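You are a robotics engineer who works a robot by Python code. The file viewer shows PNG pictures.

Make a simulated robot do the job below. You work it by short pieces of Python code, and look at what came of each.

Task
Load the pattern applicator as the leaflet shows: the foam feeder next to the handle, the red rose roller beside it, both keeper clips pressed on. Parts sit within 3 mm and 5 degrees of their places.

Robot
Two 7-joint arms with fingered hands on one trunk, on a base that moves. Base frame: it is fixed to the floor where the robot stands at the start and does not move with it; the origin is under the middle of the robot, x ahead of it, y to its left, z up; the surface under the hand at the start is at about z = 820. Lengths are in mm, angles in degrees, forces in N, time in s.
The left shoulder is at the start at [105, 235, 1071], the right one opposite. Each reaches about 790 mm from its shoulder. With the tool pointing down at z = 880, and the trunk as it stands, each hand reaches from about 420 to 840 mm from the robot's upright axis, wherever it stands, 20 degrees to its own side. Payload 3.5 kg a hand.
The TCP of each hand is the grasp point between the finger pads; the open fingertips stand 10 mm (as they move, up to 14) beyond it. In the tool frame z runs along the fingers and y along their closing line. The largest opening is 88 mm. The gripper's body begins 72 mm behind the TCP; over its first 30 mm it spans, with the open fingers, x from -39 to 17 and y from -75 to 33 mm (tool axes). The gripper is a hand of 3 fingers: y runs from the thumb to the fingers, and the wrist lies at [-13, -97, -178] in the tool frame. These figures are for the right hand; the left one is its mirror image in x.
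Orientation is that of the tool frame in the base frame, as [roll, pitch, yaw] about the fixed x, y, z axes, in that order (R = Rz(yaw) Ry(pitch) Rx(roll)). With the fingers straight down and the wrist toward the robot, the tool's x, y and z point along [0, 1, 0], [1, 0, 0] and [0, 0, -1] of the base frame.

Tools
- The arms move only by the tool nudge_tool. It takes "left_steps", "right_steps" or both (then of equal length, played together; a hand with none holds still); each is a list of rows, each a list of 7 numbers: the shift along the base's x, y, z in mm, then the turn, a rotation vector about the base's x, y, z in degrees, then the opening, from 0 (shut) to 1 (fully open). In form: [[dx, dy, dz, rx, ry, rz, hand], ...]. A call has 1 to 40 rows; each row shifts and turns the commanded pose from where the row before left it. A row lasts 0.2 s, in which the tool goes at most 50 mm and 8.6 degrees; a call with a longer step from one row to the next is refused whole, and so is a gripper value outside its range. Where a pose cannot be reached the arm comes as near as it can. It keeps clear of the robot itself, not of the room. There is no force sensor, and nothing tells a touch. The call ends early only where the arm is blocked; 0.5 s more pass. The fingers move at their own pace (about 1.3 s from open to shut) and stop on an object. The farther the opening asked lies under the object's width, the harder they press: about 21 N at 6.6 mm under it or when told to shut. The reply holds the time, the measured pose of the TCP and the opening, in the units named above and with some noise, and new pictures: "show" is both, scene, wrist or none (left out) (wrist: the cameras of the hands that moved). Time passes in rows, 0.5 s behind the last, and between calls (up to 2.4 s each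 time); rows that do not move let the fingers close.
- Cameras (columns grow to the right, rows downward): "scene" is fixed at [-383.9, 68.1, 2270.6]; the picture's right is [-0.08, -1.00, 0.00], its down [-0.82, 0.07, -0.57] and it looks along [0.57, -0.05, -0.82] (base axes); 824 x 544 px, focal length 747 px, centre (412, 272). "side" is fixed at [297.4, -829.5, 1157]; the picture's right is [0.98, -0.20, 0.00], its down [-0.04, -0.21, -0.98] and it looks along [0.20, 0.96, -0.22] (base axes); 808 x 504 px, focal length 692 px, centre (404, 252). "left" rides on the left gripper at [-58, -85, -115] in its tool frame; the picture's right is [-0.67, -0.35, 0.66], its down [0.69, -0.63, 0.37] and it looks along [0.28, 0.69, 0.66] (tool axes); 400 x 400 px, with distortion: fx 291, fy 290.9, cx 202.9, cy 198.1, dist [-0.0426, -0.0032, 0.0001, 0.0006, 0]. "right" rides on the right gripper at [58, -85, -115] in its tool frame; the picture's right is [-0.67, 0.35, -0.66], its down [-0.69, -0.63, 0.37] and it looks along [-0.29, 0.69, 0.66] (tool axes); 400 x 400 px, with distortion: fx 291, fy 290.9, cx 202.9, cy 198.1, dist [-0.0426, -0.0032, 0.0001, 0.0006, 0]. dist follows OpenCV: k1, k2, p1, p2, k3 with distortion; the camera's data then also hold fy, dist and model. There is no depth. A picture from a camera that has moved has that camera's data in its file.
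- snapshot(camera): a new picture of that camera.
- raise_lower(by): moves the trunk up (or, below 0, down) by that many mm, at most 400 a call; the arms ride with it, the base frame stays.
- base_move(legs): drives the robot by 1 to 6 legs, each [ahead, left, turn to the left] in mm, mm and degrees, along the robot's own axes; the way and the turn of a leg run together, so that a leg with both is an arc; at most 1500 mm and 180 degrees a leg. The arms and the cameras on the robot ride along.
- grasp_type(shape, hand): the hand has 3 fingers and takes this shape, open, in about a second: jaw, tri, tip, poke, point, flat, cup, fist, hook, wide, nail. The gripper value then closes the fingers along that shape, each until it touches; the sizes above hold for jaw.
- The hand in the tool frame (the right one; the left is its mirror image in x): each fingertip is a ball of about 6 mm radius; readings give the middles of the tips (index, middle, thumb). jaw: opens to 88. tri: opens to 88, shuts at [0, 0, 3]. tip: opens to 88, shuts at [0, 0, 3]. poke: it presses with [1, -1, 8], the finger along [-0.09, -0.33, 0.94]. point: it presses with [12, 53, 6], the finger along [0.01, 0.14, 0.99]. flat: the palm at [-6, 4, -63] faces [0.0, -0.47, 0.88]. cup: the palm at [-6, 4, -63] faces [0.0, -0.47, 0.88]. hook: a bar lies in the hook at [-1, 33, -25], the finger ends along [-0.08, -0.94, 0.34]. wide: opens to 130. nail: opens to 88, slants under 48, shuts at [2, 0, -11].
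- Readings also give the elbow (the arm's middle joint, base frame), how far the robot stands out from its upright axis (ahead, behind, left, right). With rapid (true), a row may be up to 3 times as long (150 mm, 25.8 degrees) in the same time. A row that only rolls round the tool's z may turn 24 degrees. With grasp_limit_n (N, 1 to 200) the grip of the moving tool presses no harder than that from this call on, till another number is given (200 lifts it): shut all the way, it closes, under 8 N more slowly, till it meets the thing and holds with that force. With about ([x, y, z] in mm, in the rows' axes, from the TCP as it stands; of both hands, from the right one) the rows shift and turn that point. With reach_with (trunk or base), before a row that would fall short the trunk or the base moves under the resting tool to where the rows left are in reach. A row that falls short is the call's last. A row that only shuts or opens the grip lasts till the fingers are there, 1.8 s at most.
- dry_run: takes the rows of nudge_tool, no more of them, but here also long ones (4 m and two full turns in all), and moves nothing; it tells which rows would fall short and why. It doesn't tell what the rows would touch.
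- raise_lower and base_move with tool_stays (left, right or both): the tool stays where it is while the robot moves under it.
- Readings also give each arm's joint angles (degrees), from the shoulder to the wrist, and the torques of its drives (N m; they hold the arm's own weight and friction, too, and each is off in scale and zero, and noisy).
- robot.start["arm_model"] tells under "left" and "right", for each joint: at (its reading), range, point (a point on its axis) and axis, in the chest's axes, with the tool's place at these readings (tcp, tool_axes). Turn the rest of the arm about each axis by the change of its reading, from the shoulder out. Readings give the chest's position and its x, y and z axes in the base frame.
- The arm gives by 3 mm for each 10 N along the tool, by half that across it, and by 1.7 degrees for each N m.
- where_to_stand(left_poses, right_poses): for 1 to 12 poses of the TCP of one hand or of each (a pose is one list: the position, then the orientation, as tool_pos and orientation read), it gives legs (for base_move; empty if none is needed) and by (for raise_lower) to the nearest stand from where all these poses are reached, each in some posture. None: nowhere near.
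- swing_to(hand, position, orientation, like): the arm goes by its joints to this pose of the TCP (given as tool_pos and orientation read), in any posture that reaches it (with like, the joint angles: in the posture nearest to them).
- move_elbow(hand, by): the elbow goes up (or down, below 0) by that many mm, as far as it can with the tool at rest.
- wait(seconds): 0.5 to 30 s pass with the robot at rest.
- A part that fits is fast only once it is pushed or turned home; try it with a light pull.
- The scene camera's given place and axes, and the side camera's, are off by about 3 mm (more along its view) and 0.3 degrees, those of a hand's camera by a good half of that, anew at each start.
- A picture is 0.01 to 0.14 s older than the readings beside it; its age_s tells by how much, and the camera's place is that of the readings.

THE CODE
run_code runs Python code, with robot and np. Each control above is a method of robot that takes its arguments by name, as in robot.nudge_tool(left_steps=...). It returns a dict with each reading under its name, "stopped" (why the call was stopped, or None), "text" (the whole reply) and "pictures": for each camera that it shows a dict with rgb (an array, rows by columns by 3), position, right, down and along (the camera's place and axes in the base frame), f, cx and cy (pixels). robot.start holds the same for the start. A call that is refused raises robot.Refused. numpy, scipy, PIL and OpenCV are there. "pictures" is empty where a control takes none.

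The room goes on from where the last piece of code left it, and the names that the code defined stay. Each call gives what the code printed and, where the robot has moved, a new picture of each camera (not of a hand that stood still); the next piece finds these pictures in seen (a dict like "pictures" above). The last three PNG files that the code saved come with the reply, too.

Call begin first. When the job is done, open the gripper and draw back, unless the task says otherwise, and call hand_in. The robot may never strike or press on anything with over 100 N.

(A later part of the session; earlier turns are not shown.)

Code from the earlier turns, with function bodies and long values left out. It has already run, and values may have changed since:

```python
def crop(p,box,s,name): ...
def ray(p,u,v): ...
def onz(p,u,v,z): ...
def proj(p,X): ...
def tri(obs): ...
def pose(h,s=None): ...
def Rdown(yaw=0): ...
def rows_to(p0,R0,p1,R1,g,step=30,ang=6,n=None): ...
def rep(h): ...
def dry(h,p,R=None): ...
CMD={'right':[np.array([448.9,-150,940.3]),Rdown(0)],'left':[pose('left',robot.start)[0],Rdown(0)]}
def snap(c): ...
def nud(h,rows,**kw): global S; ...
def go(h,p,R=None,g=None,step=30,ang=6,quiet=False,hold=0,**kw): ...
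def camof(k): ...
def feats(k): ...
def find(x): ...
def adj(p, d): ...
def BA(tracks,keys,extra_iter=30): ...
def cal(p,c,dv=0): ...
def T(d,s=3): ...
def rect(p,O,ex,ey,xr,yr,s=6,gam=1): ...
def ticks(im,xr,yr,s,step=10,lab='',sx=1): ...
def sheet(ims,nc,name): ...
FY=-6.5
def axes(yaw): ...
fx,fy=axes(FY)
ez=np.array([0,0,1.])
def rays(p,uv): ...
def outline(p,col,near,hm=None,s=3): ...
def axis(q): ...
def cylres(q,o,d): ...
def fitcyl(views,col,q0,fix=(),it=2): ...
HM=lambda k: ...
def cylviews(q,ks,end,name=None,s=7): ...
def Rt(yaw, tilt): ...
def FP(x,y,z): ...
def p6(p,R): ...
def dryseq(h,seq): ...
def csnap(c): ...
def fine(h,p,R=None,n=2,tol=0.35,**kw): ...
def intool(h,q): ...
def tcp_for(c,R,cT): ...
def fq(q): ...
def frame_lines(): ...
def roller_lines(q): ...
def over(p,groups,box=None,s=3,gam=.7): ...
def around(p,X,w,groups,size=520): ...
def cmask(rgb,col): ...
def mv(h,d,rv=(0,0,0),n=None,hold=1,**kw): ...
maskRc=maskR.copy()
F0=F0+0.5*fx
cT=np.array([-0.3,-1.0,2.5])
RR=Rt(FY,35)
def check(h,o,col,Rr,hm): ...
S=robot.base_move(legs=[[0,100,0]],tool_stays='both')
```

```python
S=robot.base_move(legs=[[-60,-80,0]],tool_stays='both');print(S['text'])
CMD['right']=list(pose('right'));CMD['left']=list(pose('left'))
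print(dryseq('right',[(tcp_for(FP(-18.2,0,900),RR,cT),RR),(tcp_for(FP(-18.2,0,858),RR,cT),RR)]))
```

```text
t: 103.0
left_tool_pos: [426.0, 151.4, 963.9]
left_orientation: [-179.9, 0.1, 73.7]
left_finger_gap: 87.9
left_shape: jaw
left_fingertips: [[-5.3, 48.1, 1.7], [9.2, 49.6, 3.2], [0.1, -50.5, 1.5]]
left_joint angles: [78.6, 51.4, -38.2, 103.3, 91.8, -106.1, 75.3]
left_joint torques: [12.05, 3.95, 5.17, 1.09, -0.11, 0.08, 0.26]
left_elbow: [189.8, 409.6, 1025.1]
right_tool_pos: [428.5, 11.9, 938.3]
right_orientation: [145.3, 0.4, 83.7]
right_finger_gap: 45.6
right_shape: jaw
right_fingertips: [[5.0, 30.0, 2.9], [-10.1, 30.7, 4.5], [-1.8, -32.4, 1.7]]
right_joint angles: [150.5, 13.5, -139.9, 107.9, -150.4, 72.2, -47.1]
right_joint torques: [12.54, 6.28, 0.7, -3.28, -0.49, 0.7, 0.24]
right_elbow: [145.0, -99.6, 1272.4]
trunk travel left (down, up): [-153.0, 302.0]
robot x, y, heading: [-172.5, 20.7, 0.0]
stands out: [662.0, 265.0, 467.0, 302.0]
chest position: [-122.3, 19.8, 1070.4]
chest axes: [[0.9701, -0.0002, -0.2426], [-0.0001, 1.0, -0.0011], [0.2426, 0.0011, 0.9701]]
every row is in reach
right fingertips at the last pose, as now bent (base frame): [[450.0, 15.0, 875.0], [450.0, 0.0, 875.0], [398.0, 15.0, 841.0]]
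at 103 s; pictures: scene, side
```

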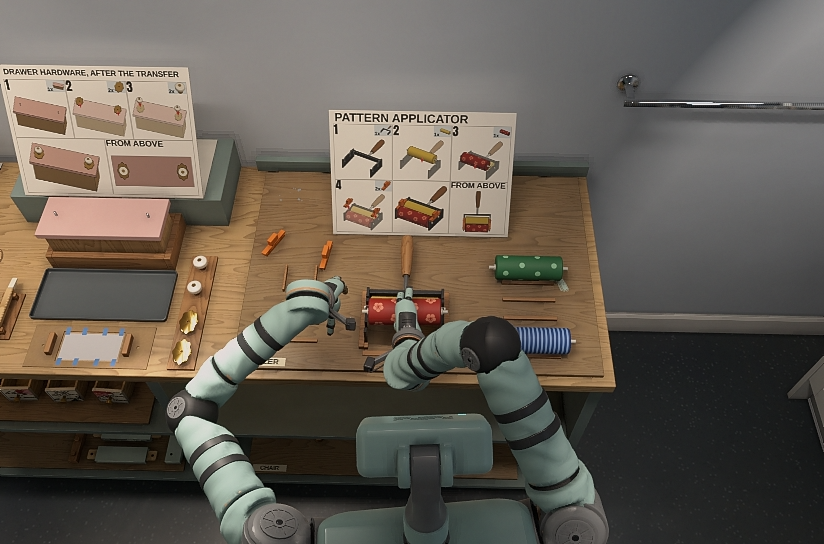

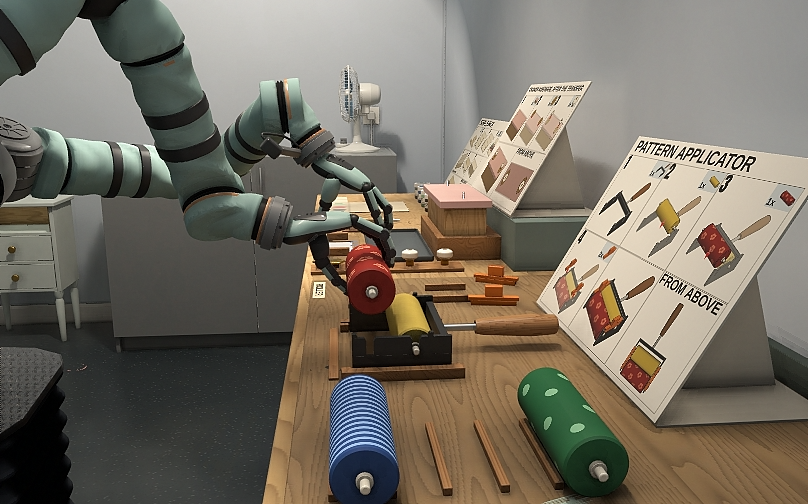

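```python
S=robot.move_elbow(hand='right',by=-30);print(S['right_elbow'],S['right_joint angles'])
print(dryseq('right',[(tcp_for(FP(-18.2,0,900),RR,cT),RR),(tcp_for(FP(-18.2,0,858),RR,cT),RR)]))
go('right',tcp_for(FP(-18.2,0,915),RR,cT),RR,step=8,hold=2)
q,a,b,s=check('right','left','r',28,maskRc)
go('right',tcp_for(FP(-18.2,0,895),RR,cT),RR,step=5,hold=3);print(S['right_elbow'],S['right_joint angles'])
q,a,b,s=check('right','left','r',28,maskRc)
```

```text
[185.1, -163.3, 1247.5] [138.7, 25.4, -125.7, 108.6, -163.1, 88.9, -66.7]
every row is in reach
right fingertips at the last pose, as now bent (base frame): [[450.0, 15.0, 875.0], [450.0, 1.0, 875.0], [398.0, 15.0, 841.0]]
right t 105.1 pos [424.4, 12.8, 917.7] ori [144.8, -0.1, 83.7] gap 45.7 stopped None
cyl [423.65  13.06 913.6   -5.96  -0.28  28.    74.5 ] med 0.2073927174720459 412
in tool [ 0.17 -3.    2.9 ] [57.3  -0.5   0.12]
frame: centre [-19.72  -0.21 913.6 ] Lend [-20.5  913.19] Rend [-18.94 914.01]
right t 106.6 pos [423.7, 13.4, 897.2] ori [144.8, -0.1, 83.7] gap 45.7 stopped None
[192.4, -136.8, 1227.1] [136.0, 18.5, -131.1, 106.7, -165.1, 88.6, -57.9]
cyl [422.57  12.73 893.08  -5.62  -0.01  28.    74.5 ] med 0.24971717953342587 429
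in tool [-0.79 -3.23  2.76] [57.3  -0.62 -0.31]
frame: centre [-20.75  -0.66 893.08] Lend [-22.03 893.06] Rend [-19.47 893.09]
at 107 s; pictures: scene, right, side, a.png
```

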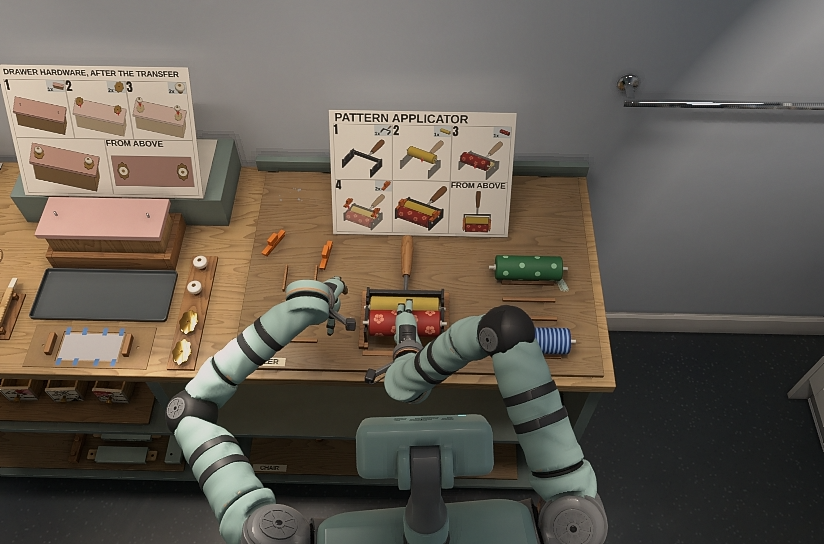

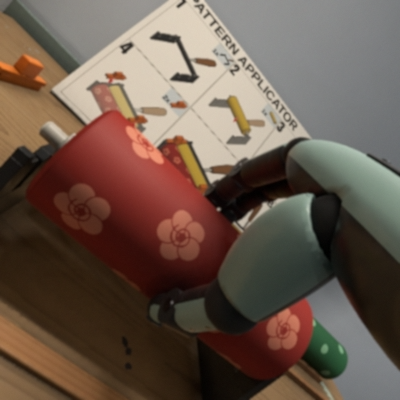

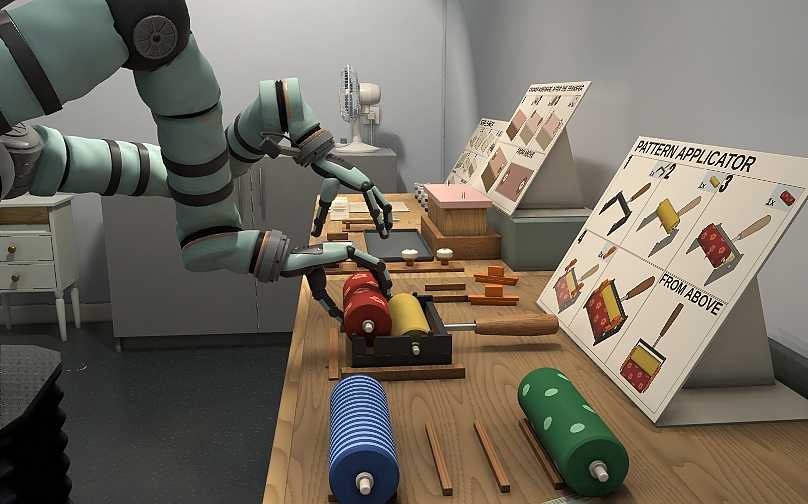

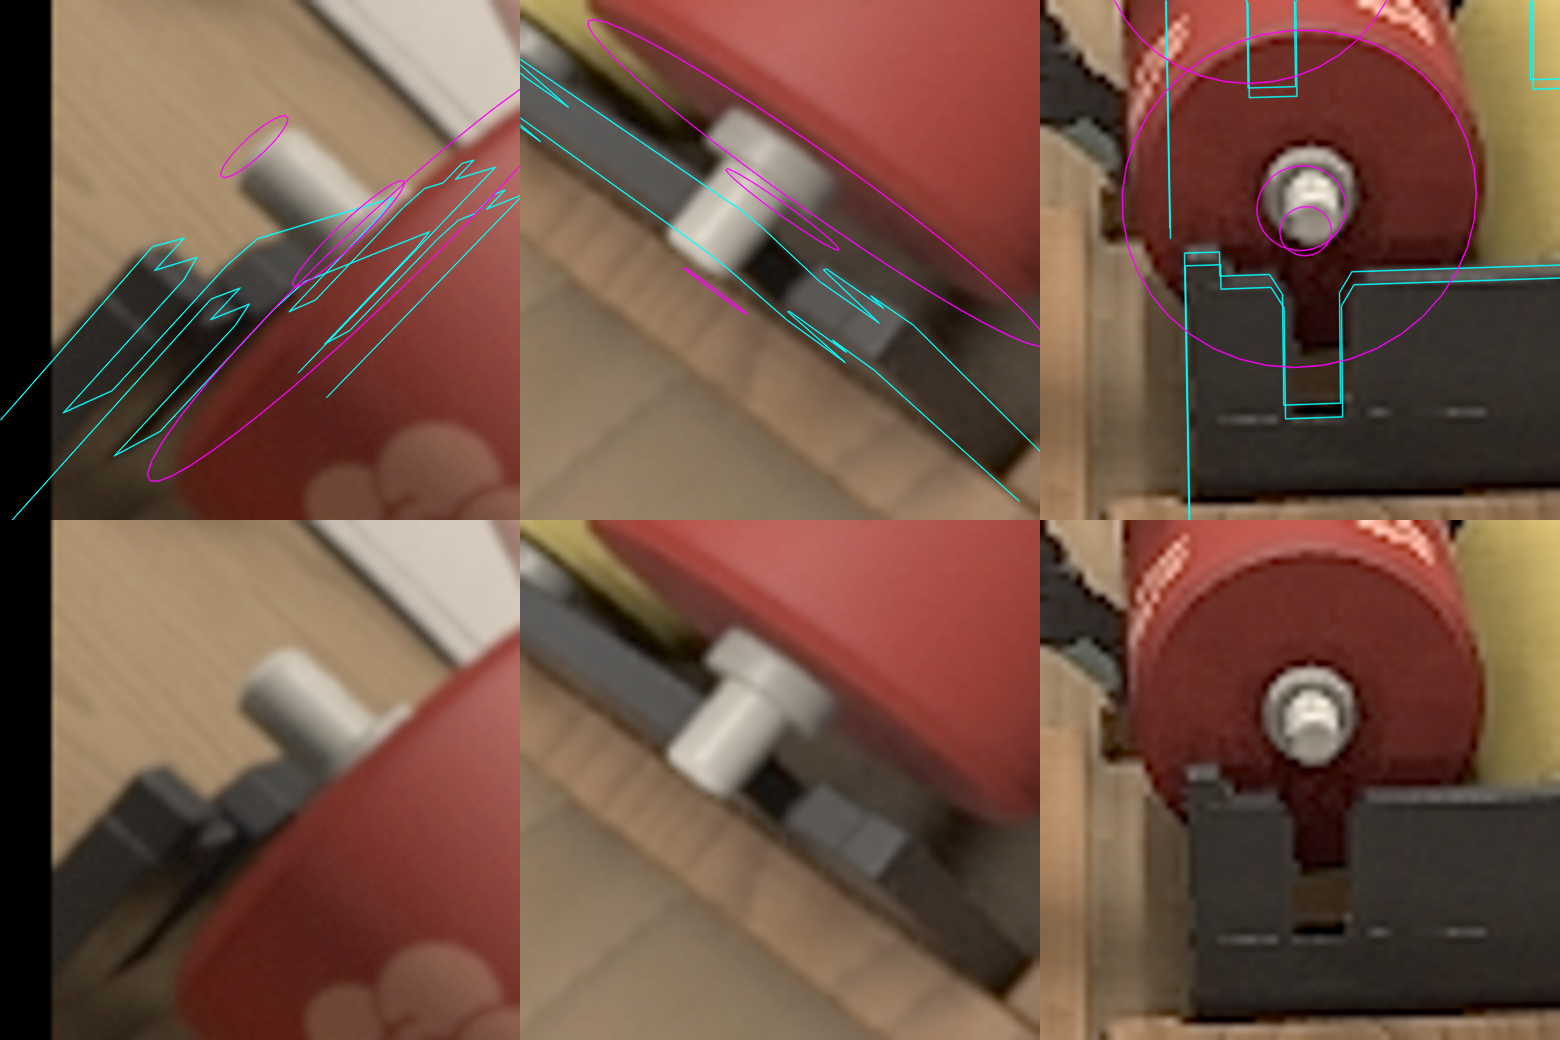

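```python
mv('right',1.8*fx-5*ez,n=3,hold=3)
q,a,b,s=check('right','left','r',28,maskRc)
def axial(b,s,zc):
    xr=(-40,10);yr=(68,96)
    A=[ticks(rect(b,F0+z*ez,fx,fy,xr,yr,14,.6),xr,yr,14,5,lab='z %.1f'%z) for z in(zc,882.4)]
    yr=(zc-18,zc+10)
    A+=[ticks(rect(s,F0+y*fy,fx,ez,xr,yr,14,.6),xr,yr,14,5,lab='y %.1f'%y) for y in(-90,-86)]
    A=[x[:390,:700] for x in A]
    sheet(A,2,'b.png')
axial(b,s,890)
```

```text
right t 107.9 pos [423.4, 12.8, 892.3] ori [144.8, -0.1, 83.7] gap 45.3 stopped None
cyl [423.54  12.32 888.18  -7.01   1.19  28.    74.5 ] med 0.24440758137280533 428
in tool [-0.47 -2.21  3.48] [57.29  1.21 -0.48]
frame: centre [-19.74  -0.96 888.18] Lend [-19.  889.9] Rend [-20.48 886.46]
at 108 s; pictures: scene, right, side, a.png, b.png
```

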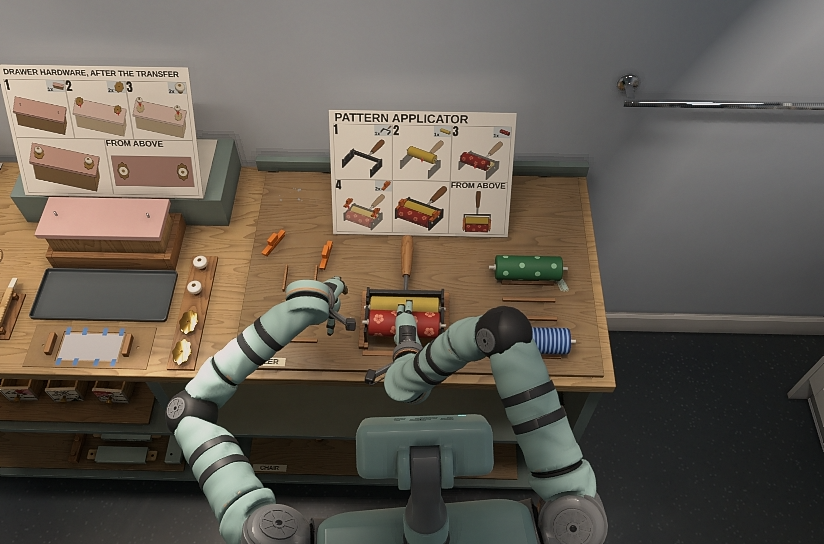

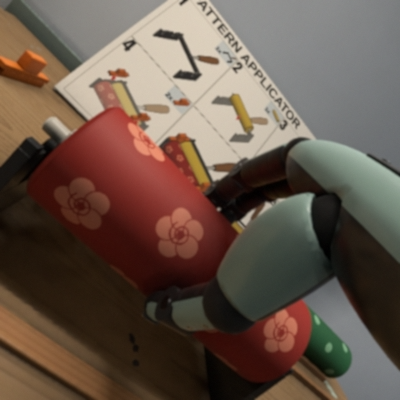

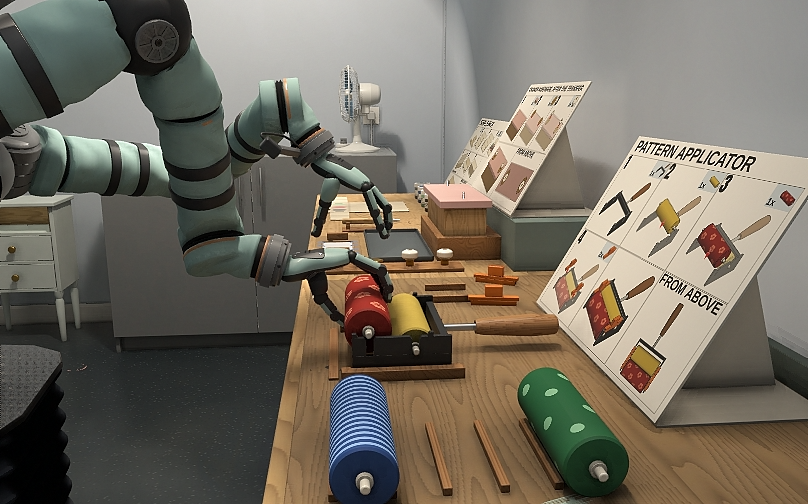

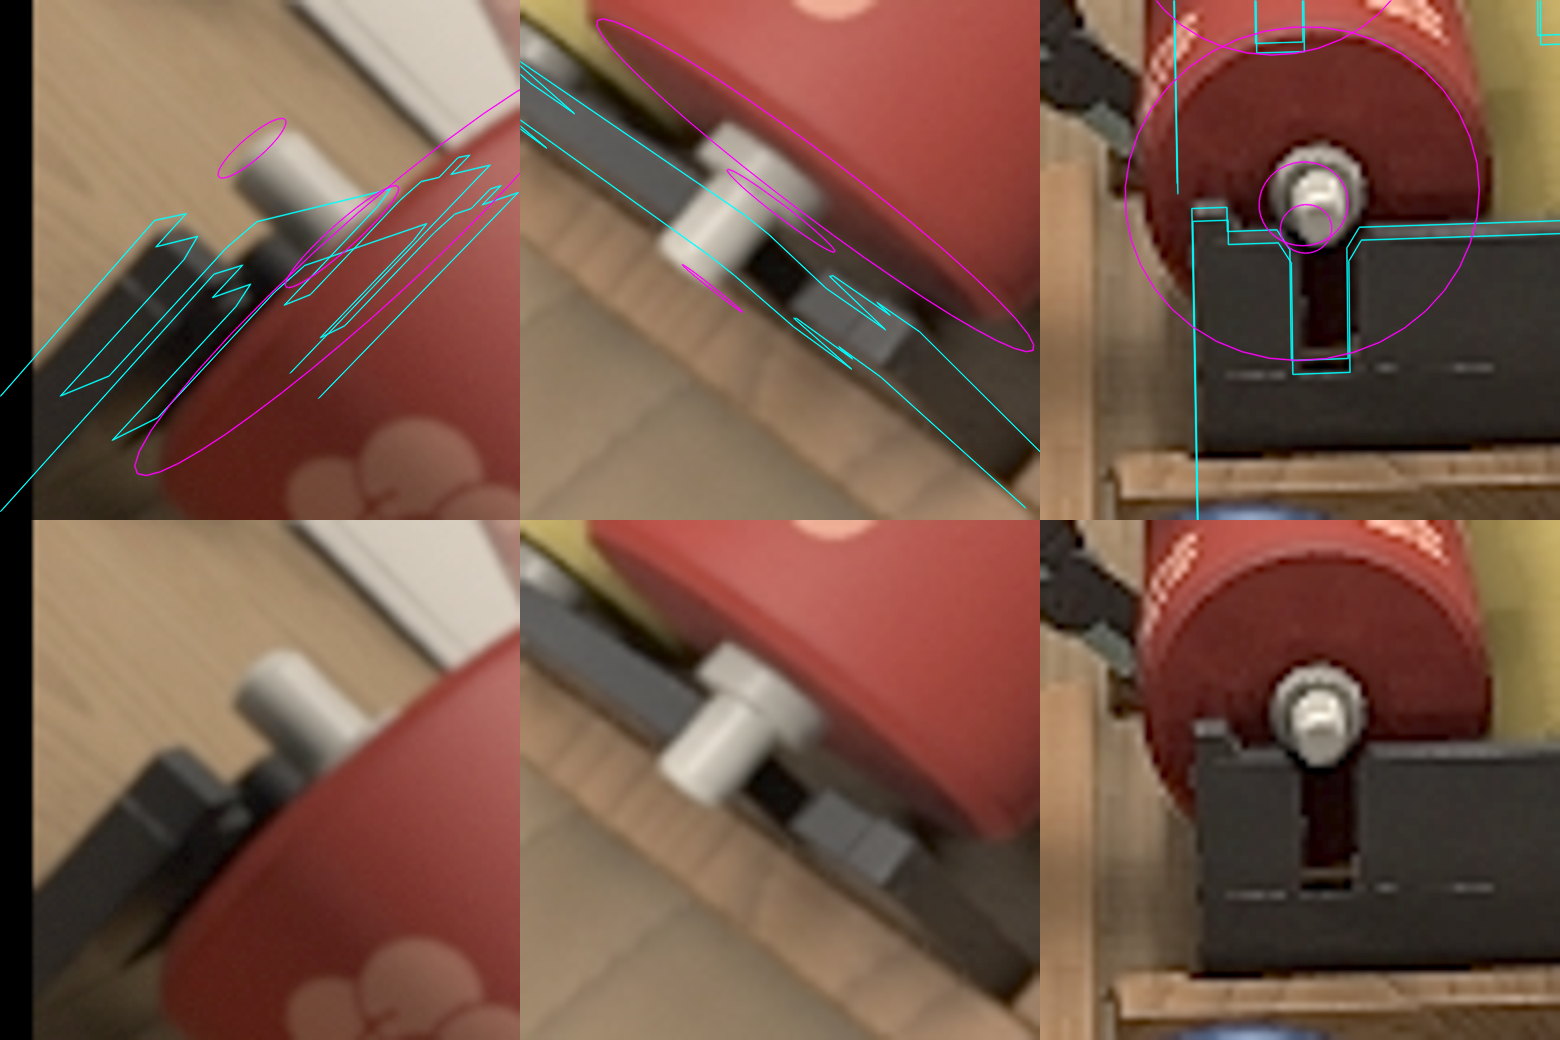

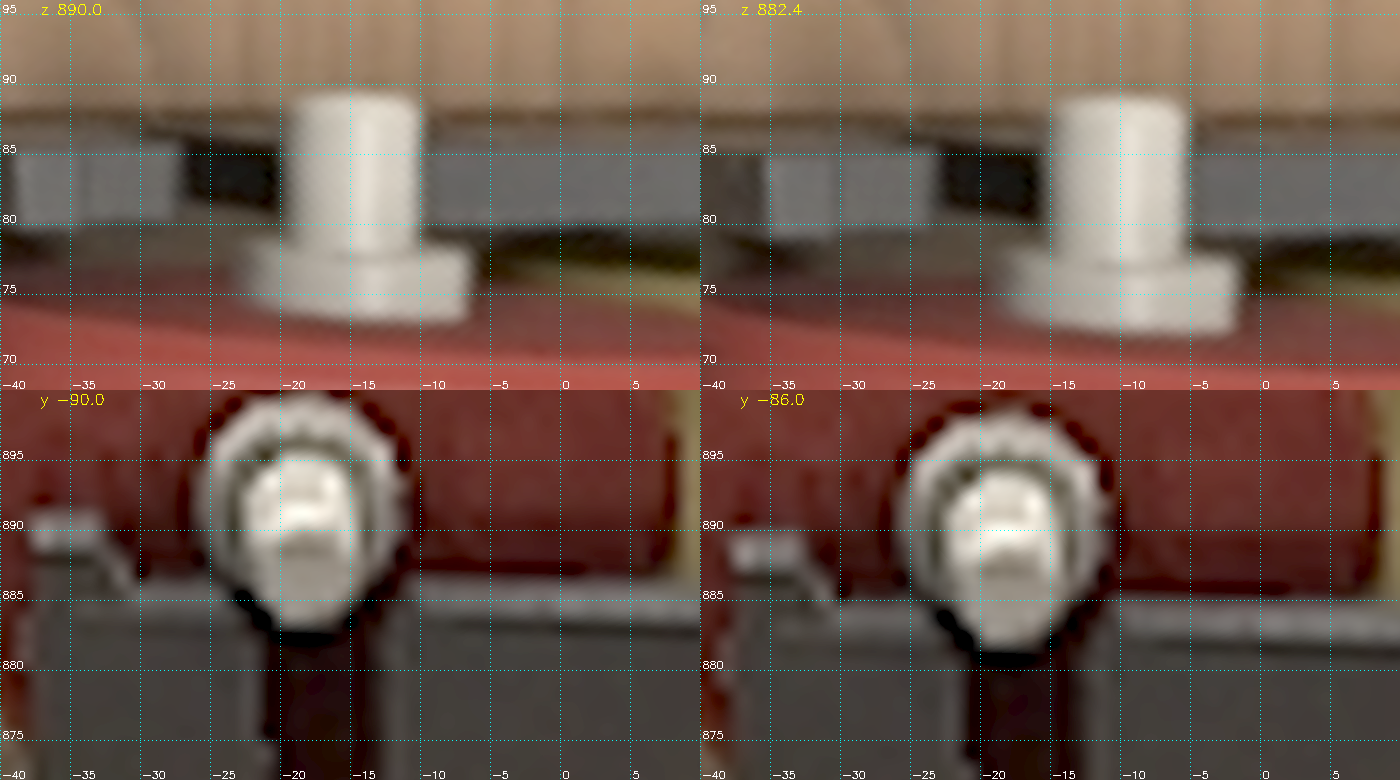

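```python
mv('right',0.4*fy+0.3*fx,rv=-1.0*fx+0.6*ez,n=1,hold=1)
mv('right',-8*ez,n=5,hold=2);print(S['right_fingertips'],S['right_joint torques'])
q,a,b,s=check('right','left','r',28,maskRc);axial(b,s,881)
```

```text
right t 108.6 pos [424.6, 13.2, 892.5] ori [144.9, 0.9, 84.2] gap 45.3 stopped None
right t 110.1 pos [425.1, 14.2, 884.6] ori [144.7, 0.8, 84.2] gap 45.2 stopped None
[[5.0, 30.0, 2.9], [-8.6, 30.3, 3.8], [0.7, -32.0, 3.2]] [12.86, 4.54, 2.43, -2.22, -0.55, 0.39, 0.16]
cyl [426.42  13.92 880.89  -5.19  -0.77  28.    74.5 ] med 0.2865940095988446 441
in tool [-0.09 -1.05  3.8 ] [57.3  -0.48 -0.37]
frame: centre [-17.06   0.95 880.89] Lend [-18.96 879.77] Rend [-15.17 882.01]
at 110 s; pictures: scene, right, side, a.png, b.png
```

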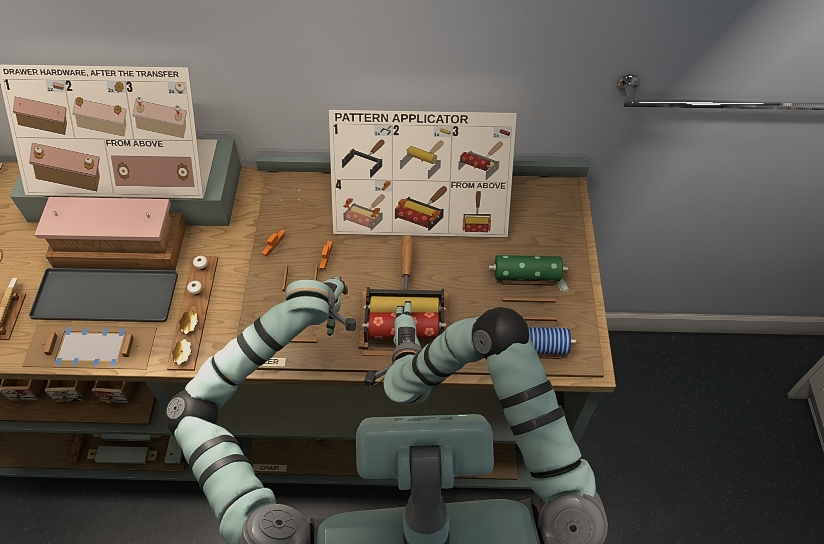

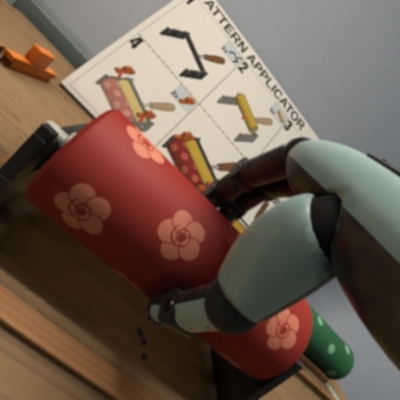

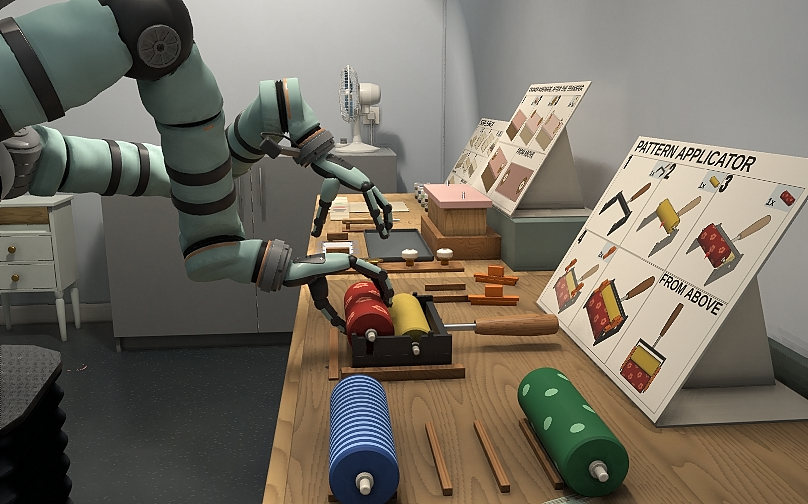

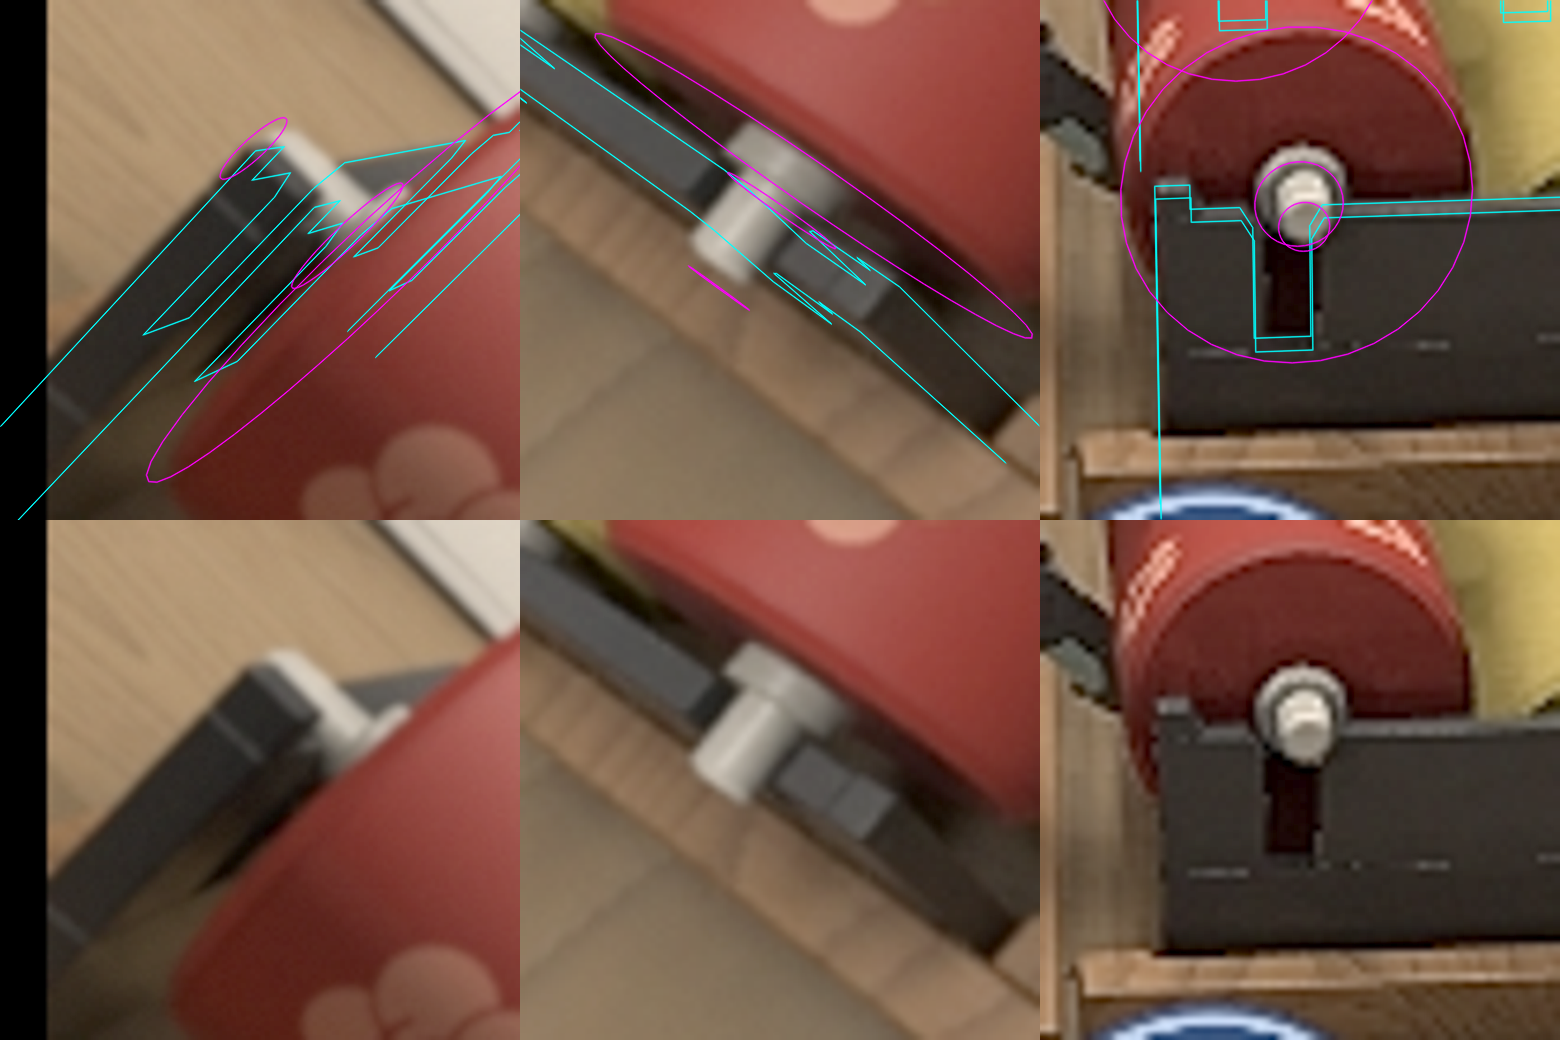

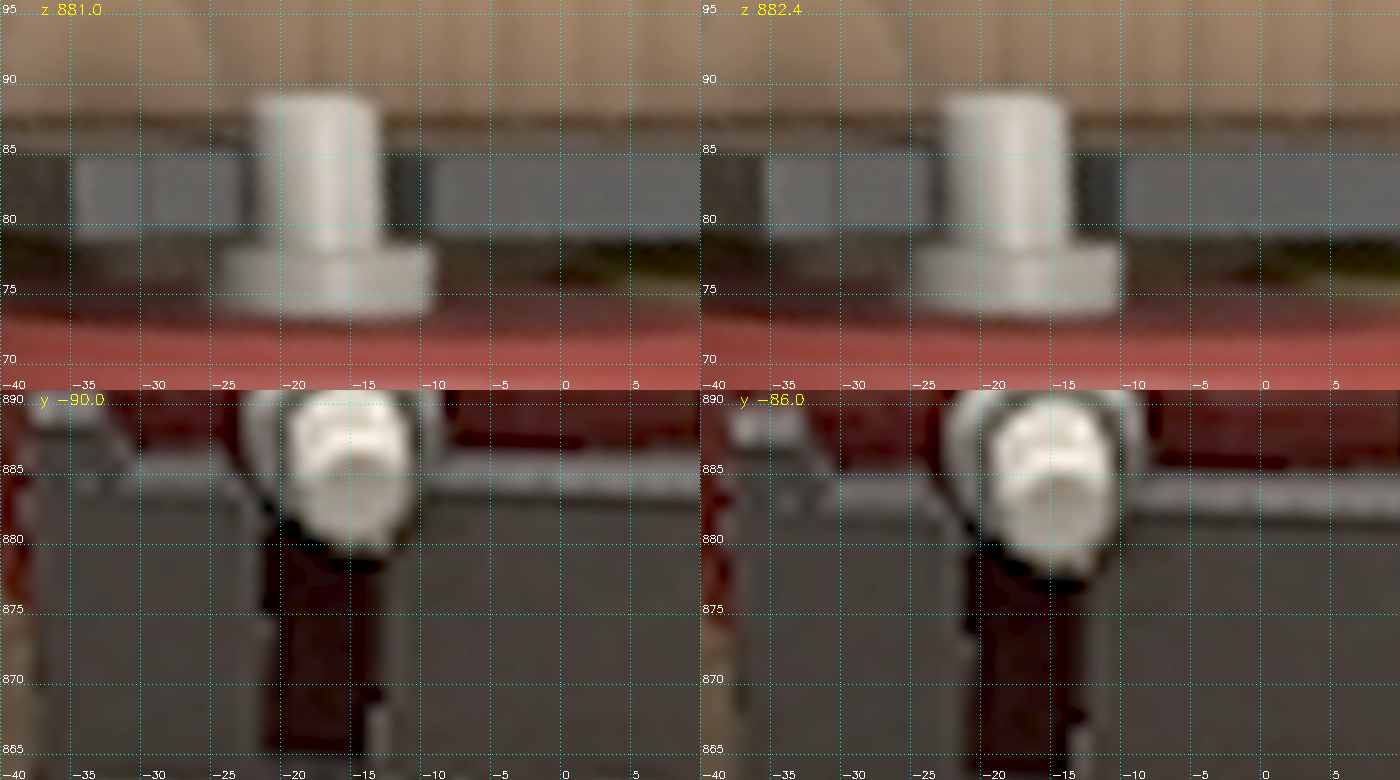

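```python
mv('right',-0.5*fx,rv=0.9*fx-0.9*ez,n=1,hold=1)
mv('right',-8*ez,n=5,hold=2);print(S['right_fingertips'],S['right_joint torques'])
q,a,b,s=check('right','left','r',28,maskRc);axial(b,s,874)
```

```text
right t 110.8 pos [424.8, 13.6, 883.7] ori [145.0, -0.1, 83.1] gap 45.0 stopped None
right t 112.3 pos [425.3, 14.4, 876.3] ori [144.8, -0.1, 83.3] gap 45.0 stopped None
[[5.0, 30.0, 2.9], [-8.9, 31.0, 2.9], [0.7, -32.0, 3.2]] [12.53, 4.97, 2.08, -2.81, -0.45, 0.5, 0.17]
cyl [424.81  14.45 873.36  -6.67  -0.2   28.    74.5 ] med 0.2746995406189745 442
in tool [-0.01 -2.1   2.12] [57.3  -0.2   0.23]
frame: centre [-18.73   1.3  873.36] Lend [-18.48 873.07] Rend [-18.97 873.64]
at 112 s; pictures: scene, right, side, a.png, b.png
```

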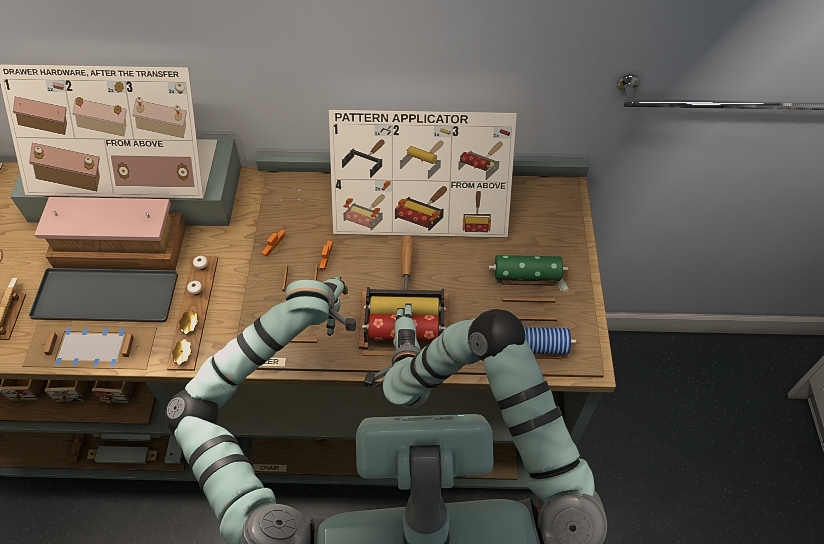

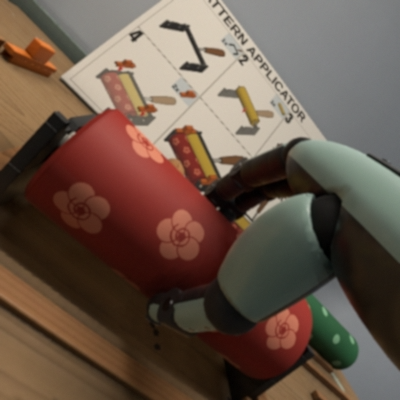

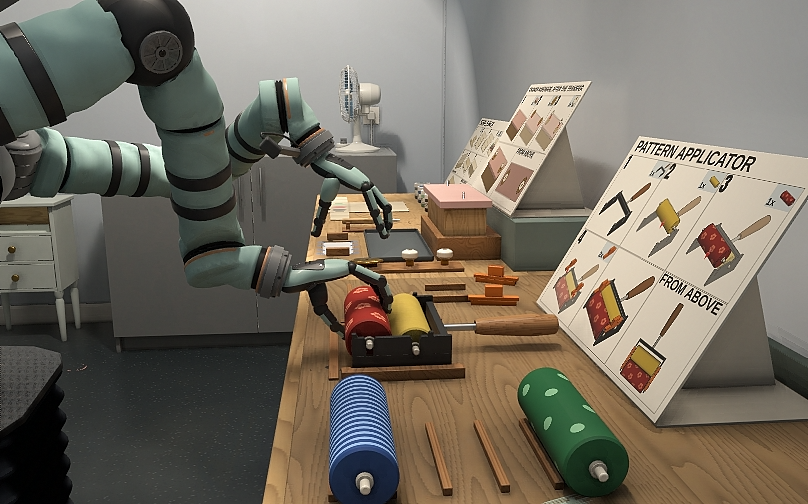

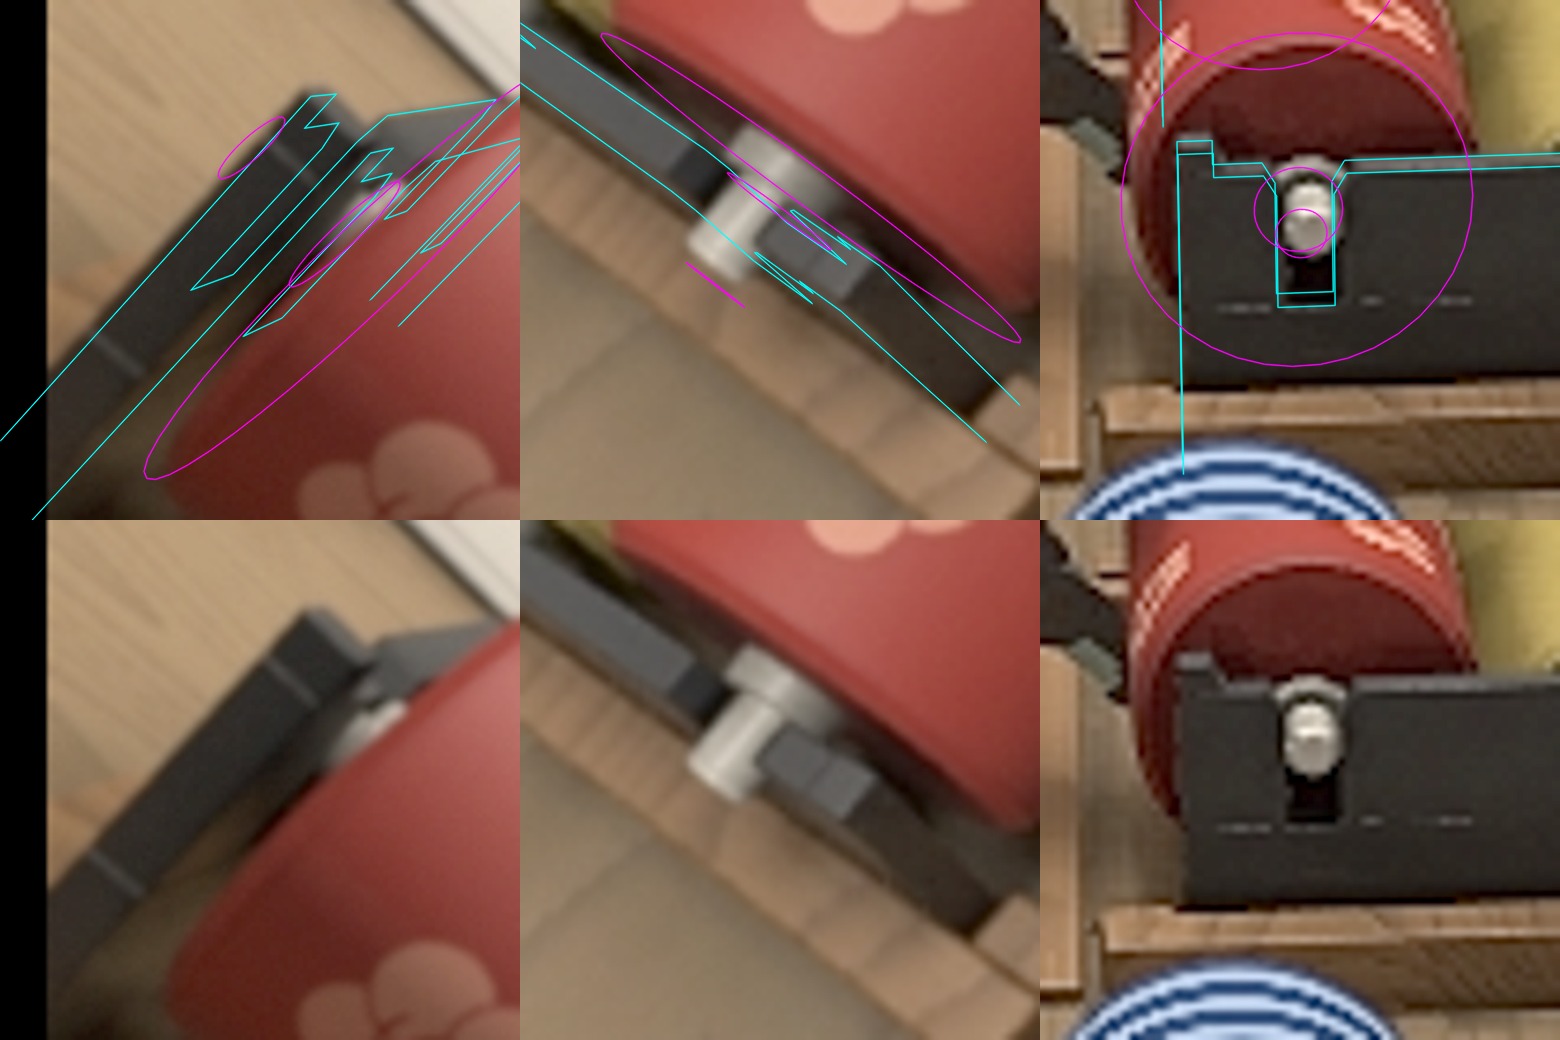

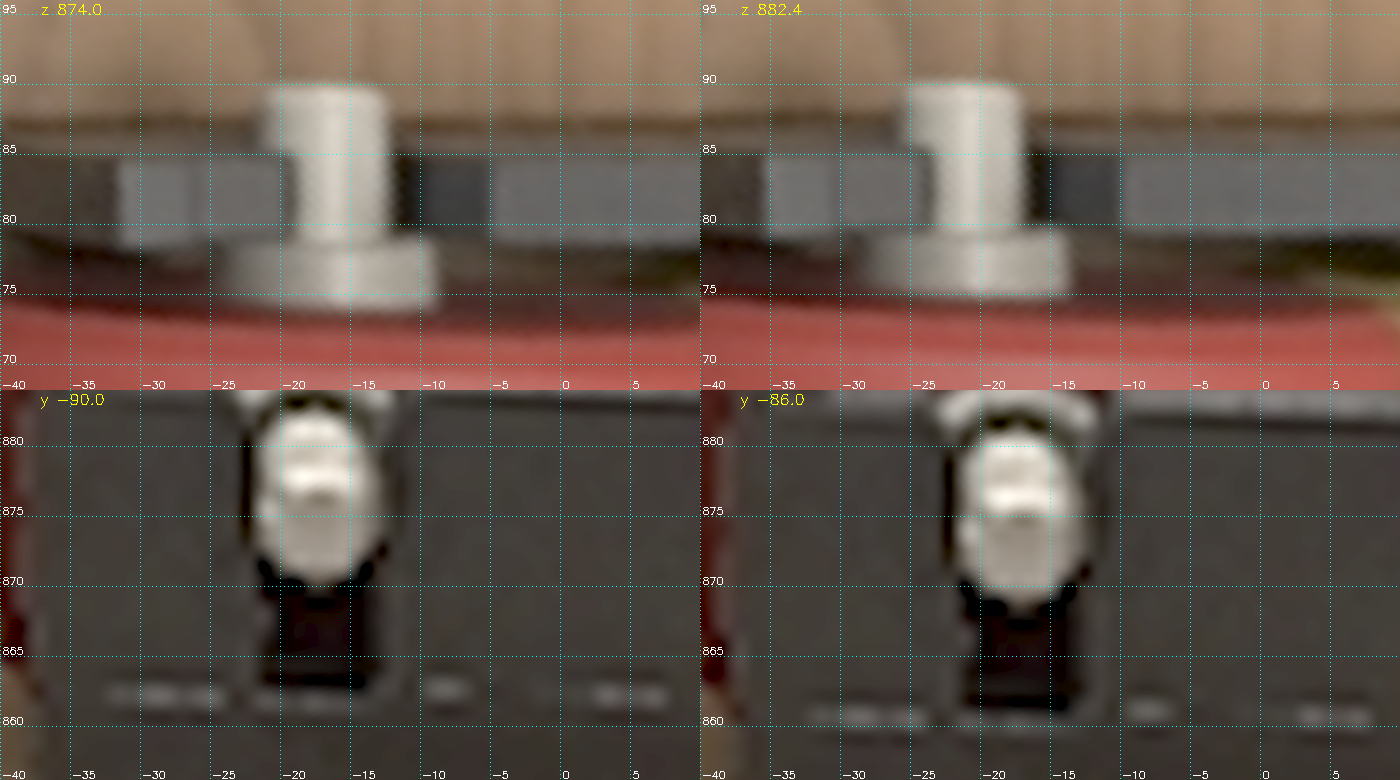

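```python
mv('right',-0.5*fy-8*ez,n=5,hold=2);print(S['right_joint torques'],S['right_joint angles'])
nud('right',[[0,0,0,0,0,0,0.6],[0,0,0,0,0,0,0.6]]);rep('right')
nud('right',[[0,0,0,0,0,0,0.68],[0,0,0,0,0,0,0.68]]);rep('right');print(S['right_fingertips'])
s=csnap('side');crop(s,(260,230,480,390),6,'a.png');axial(csnap('left'),s,866)
zt=CMD['right'][1].apply([0,0,1])
print(dryseq('right',[(CMD['right'][0]-40*zt,RR),(CMD['right'][0]-40*zt+60*ez,RR)]))
```

```text
right t 113.9 pos [424.3, 12.1, 868.3] ori [144.8, -0.1, 83.3] gap 44.6 stopped None
[12.19, 4.75, 1.77, -2.7, -0.33, 0.52, 0.19] [136.6, 14.7, -134.3, 105.6, -163.5, 87.4, -53.5]
right t 115.2 pos [425.2, 12.6, 868.9] ori [145.0, -0.1, 83.2] gap 54.6 stopped None
right t 116.1 pos [425.3, 12.6, 868.9] ori [145.0, -0.1, 83.2] gap 58.2 stopped None
[[5.4, 35.9, 2.4], [-9.2, 36.1, 3.1], [0.1, -37.8, 2.3]]
every row is in reach
right fingertips at the last pose, as now bent (base frame): [[434.0, 17.0, 980.0], [432.0, 3.0, 980.0], [373.0, 19.0, 938.0]]
at 116 s; pictures: scene, right, side, a.png, b.png
```

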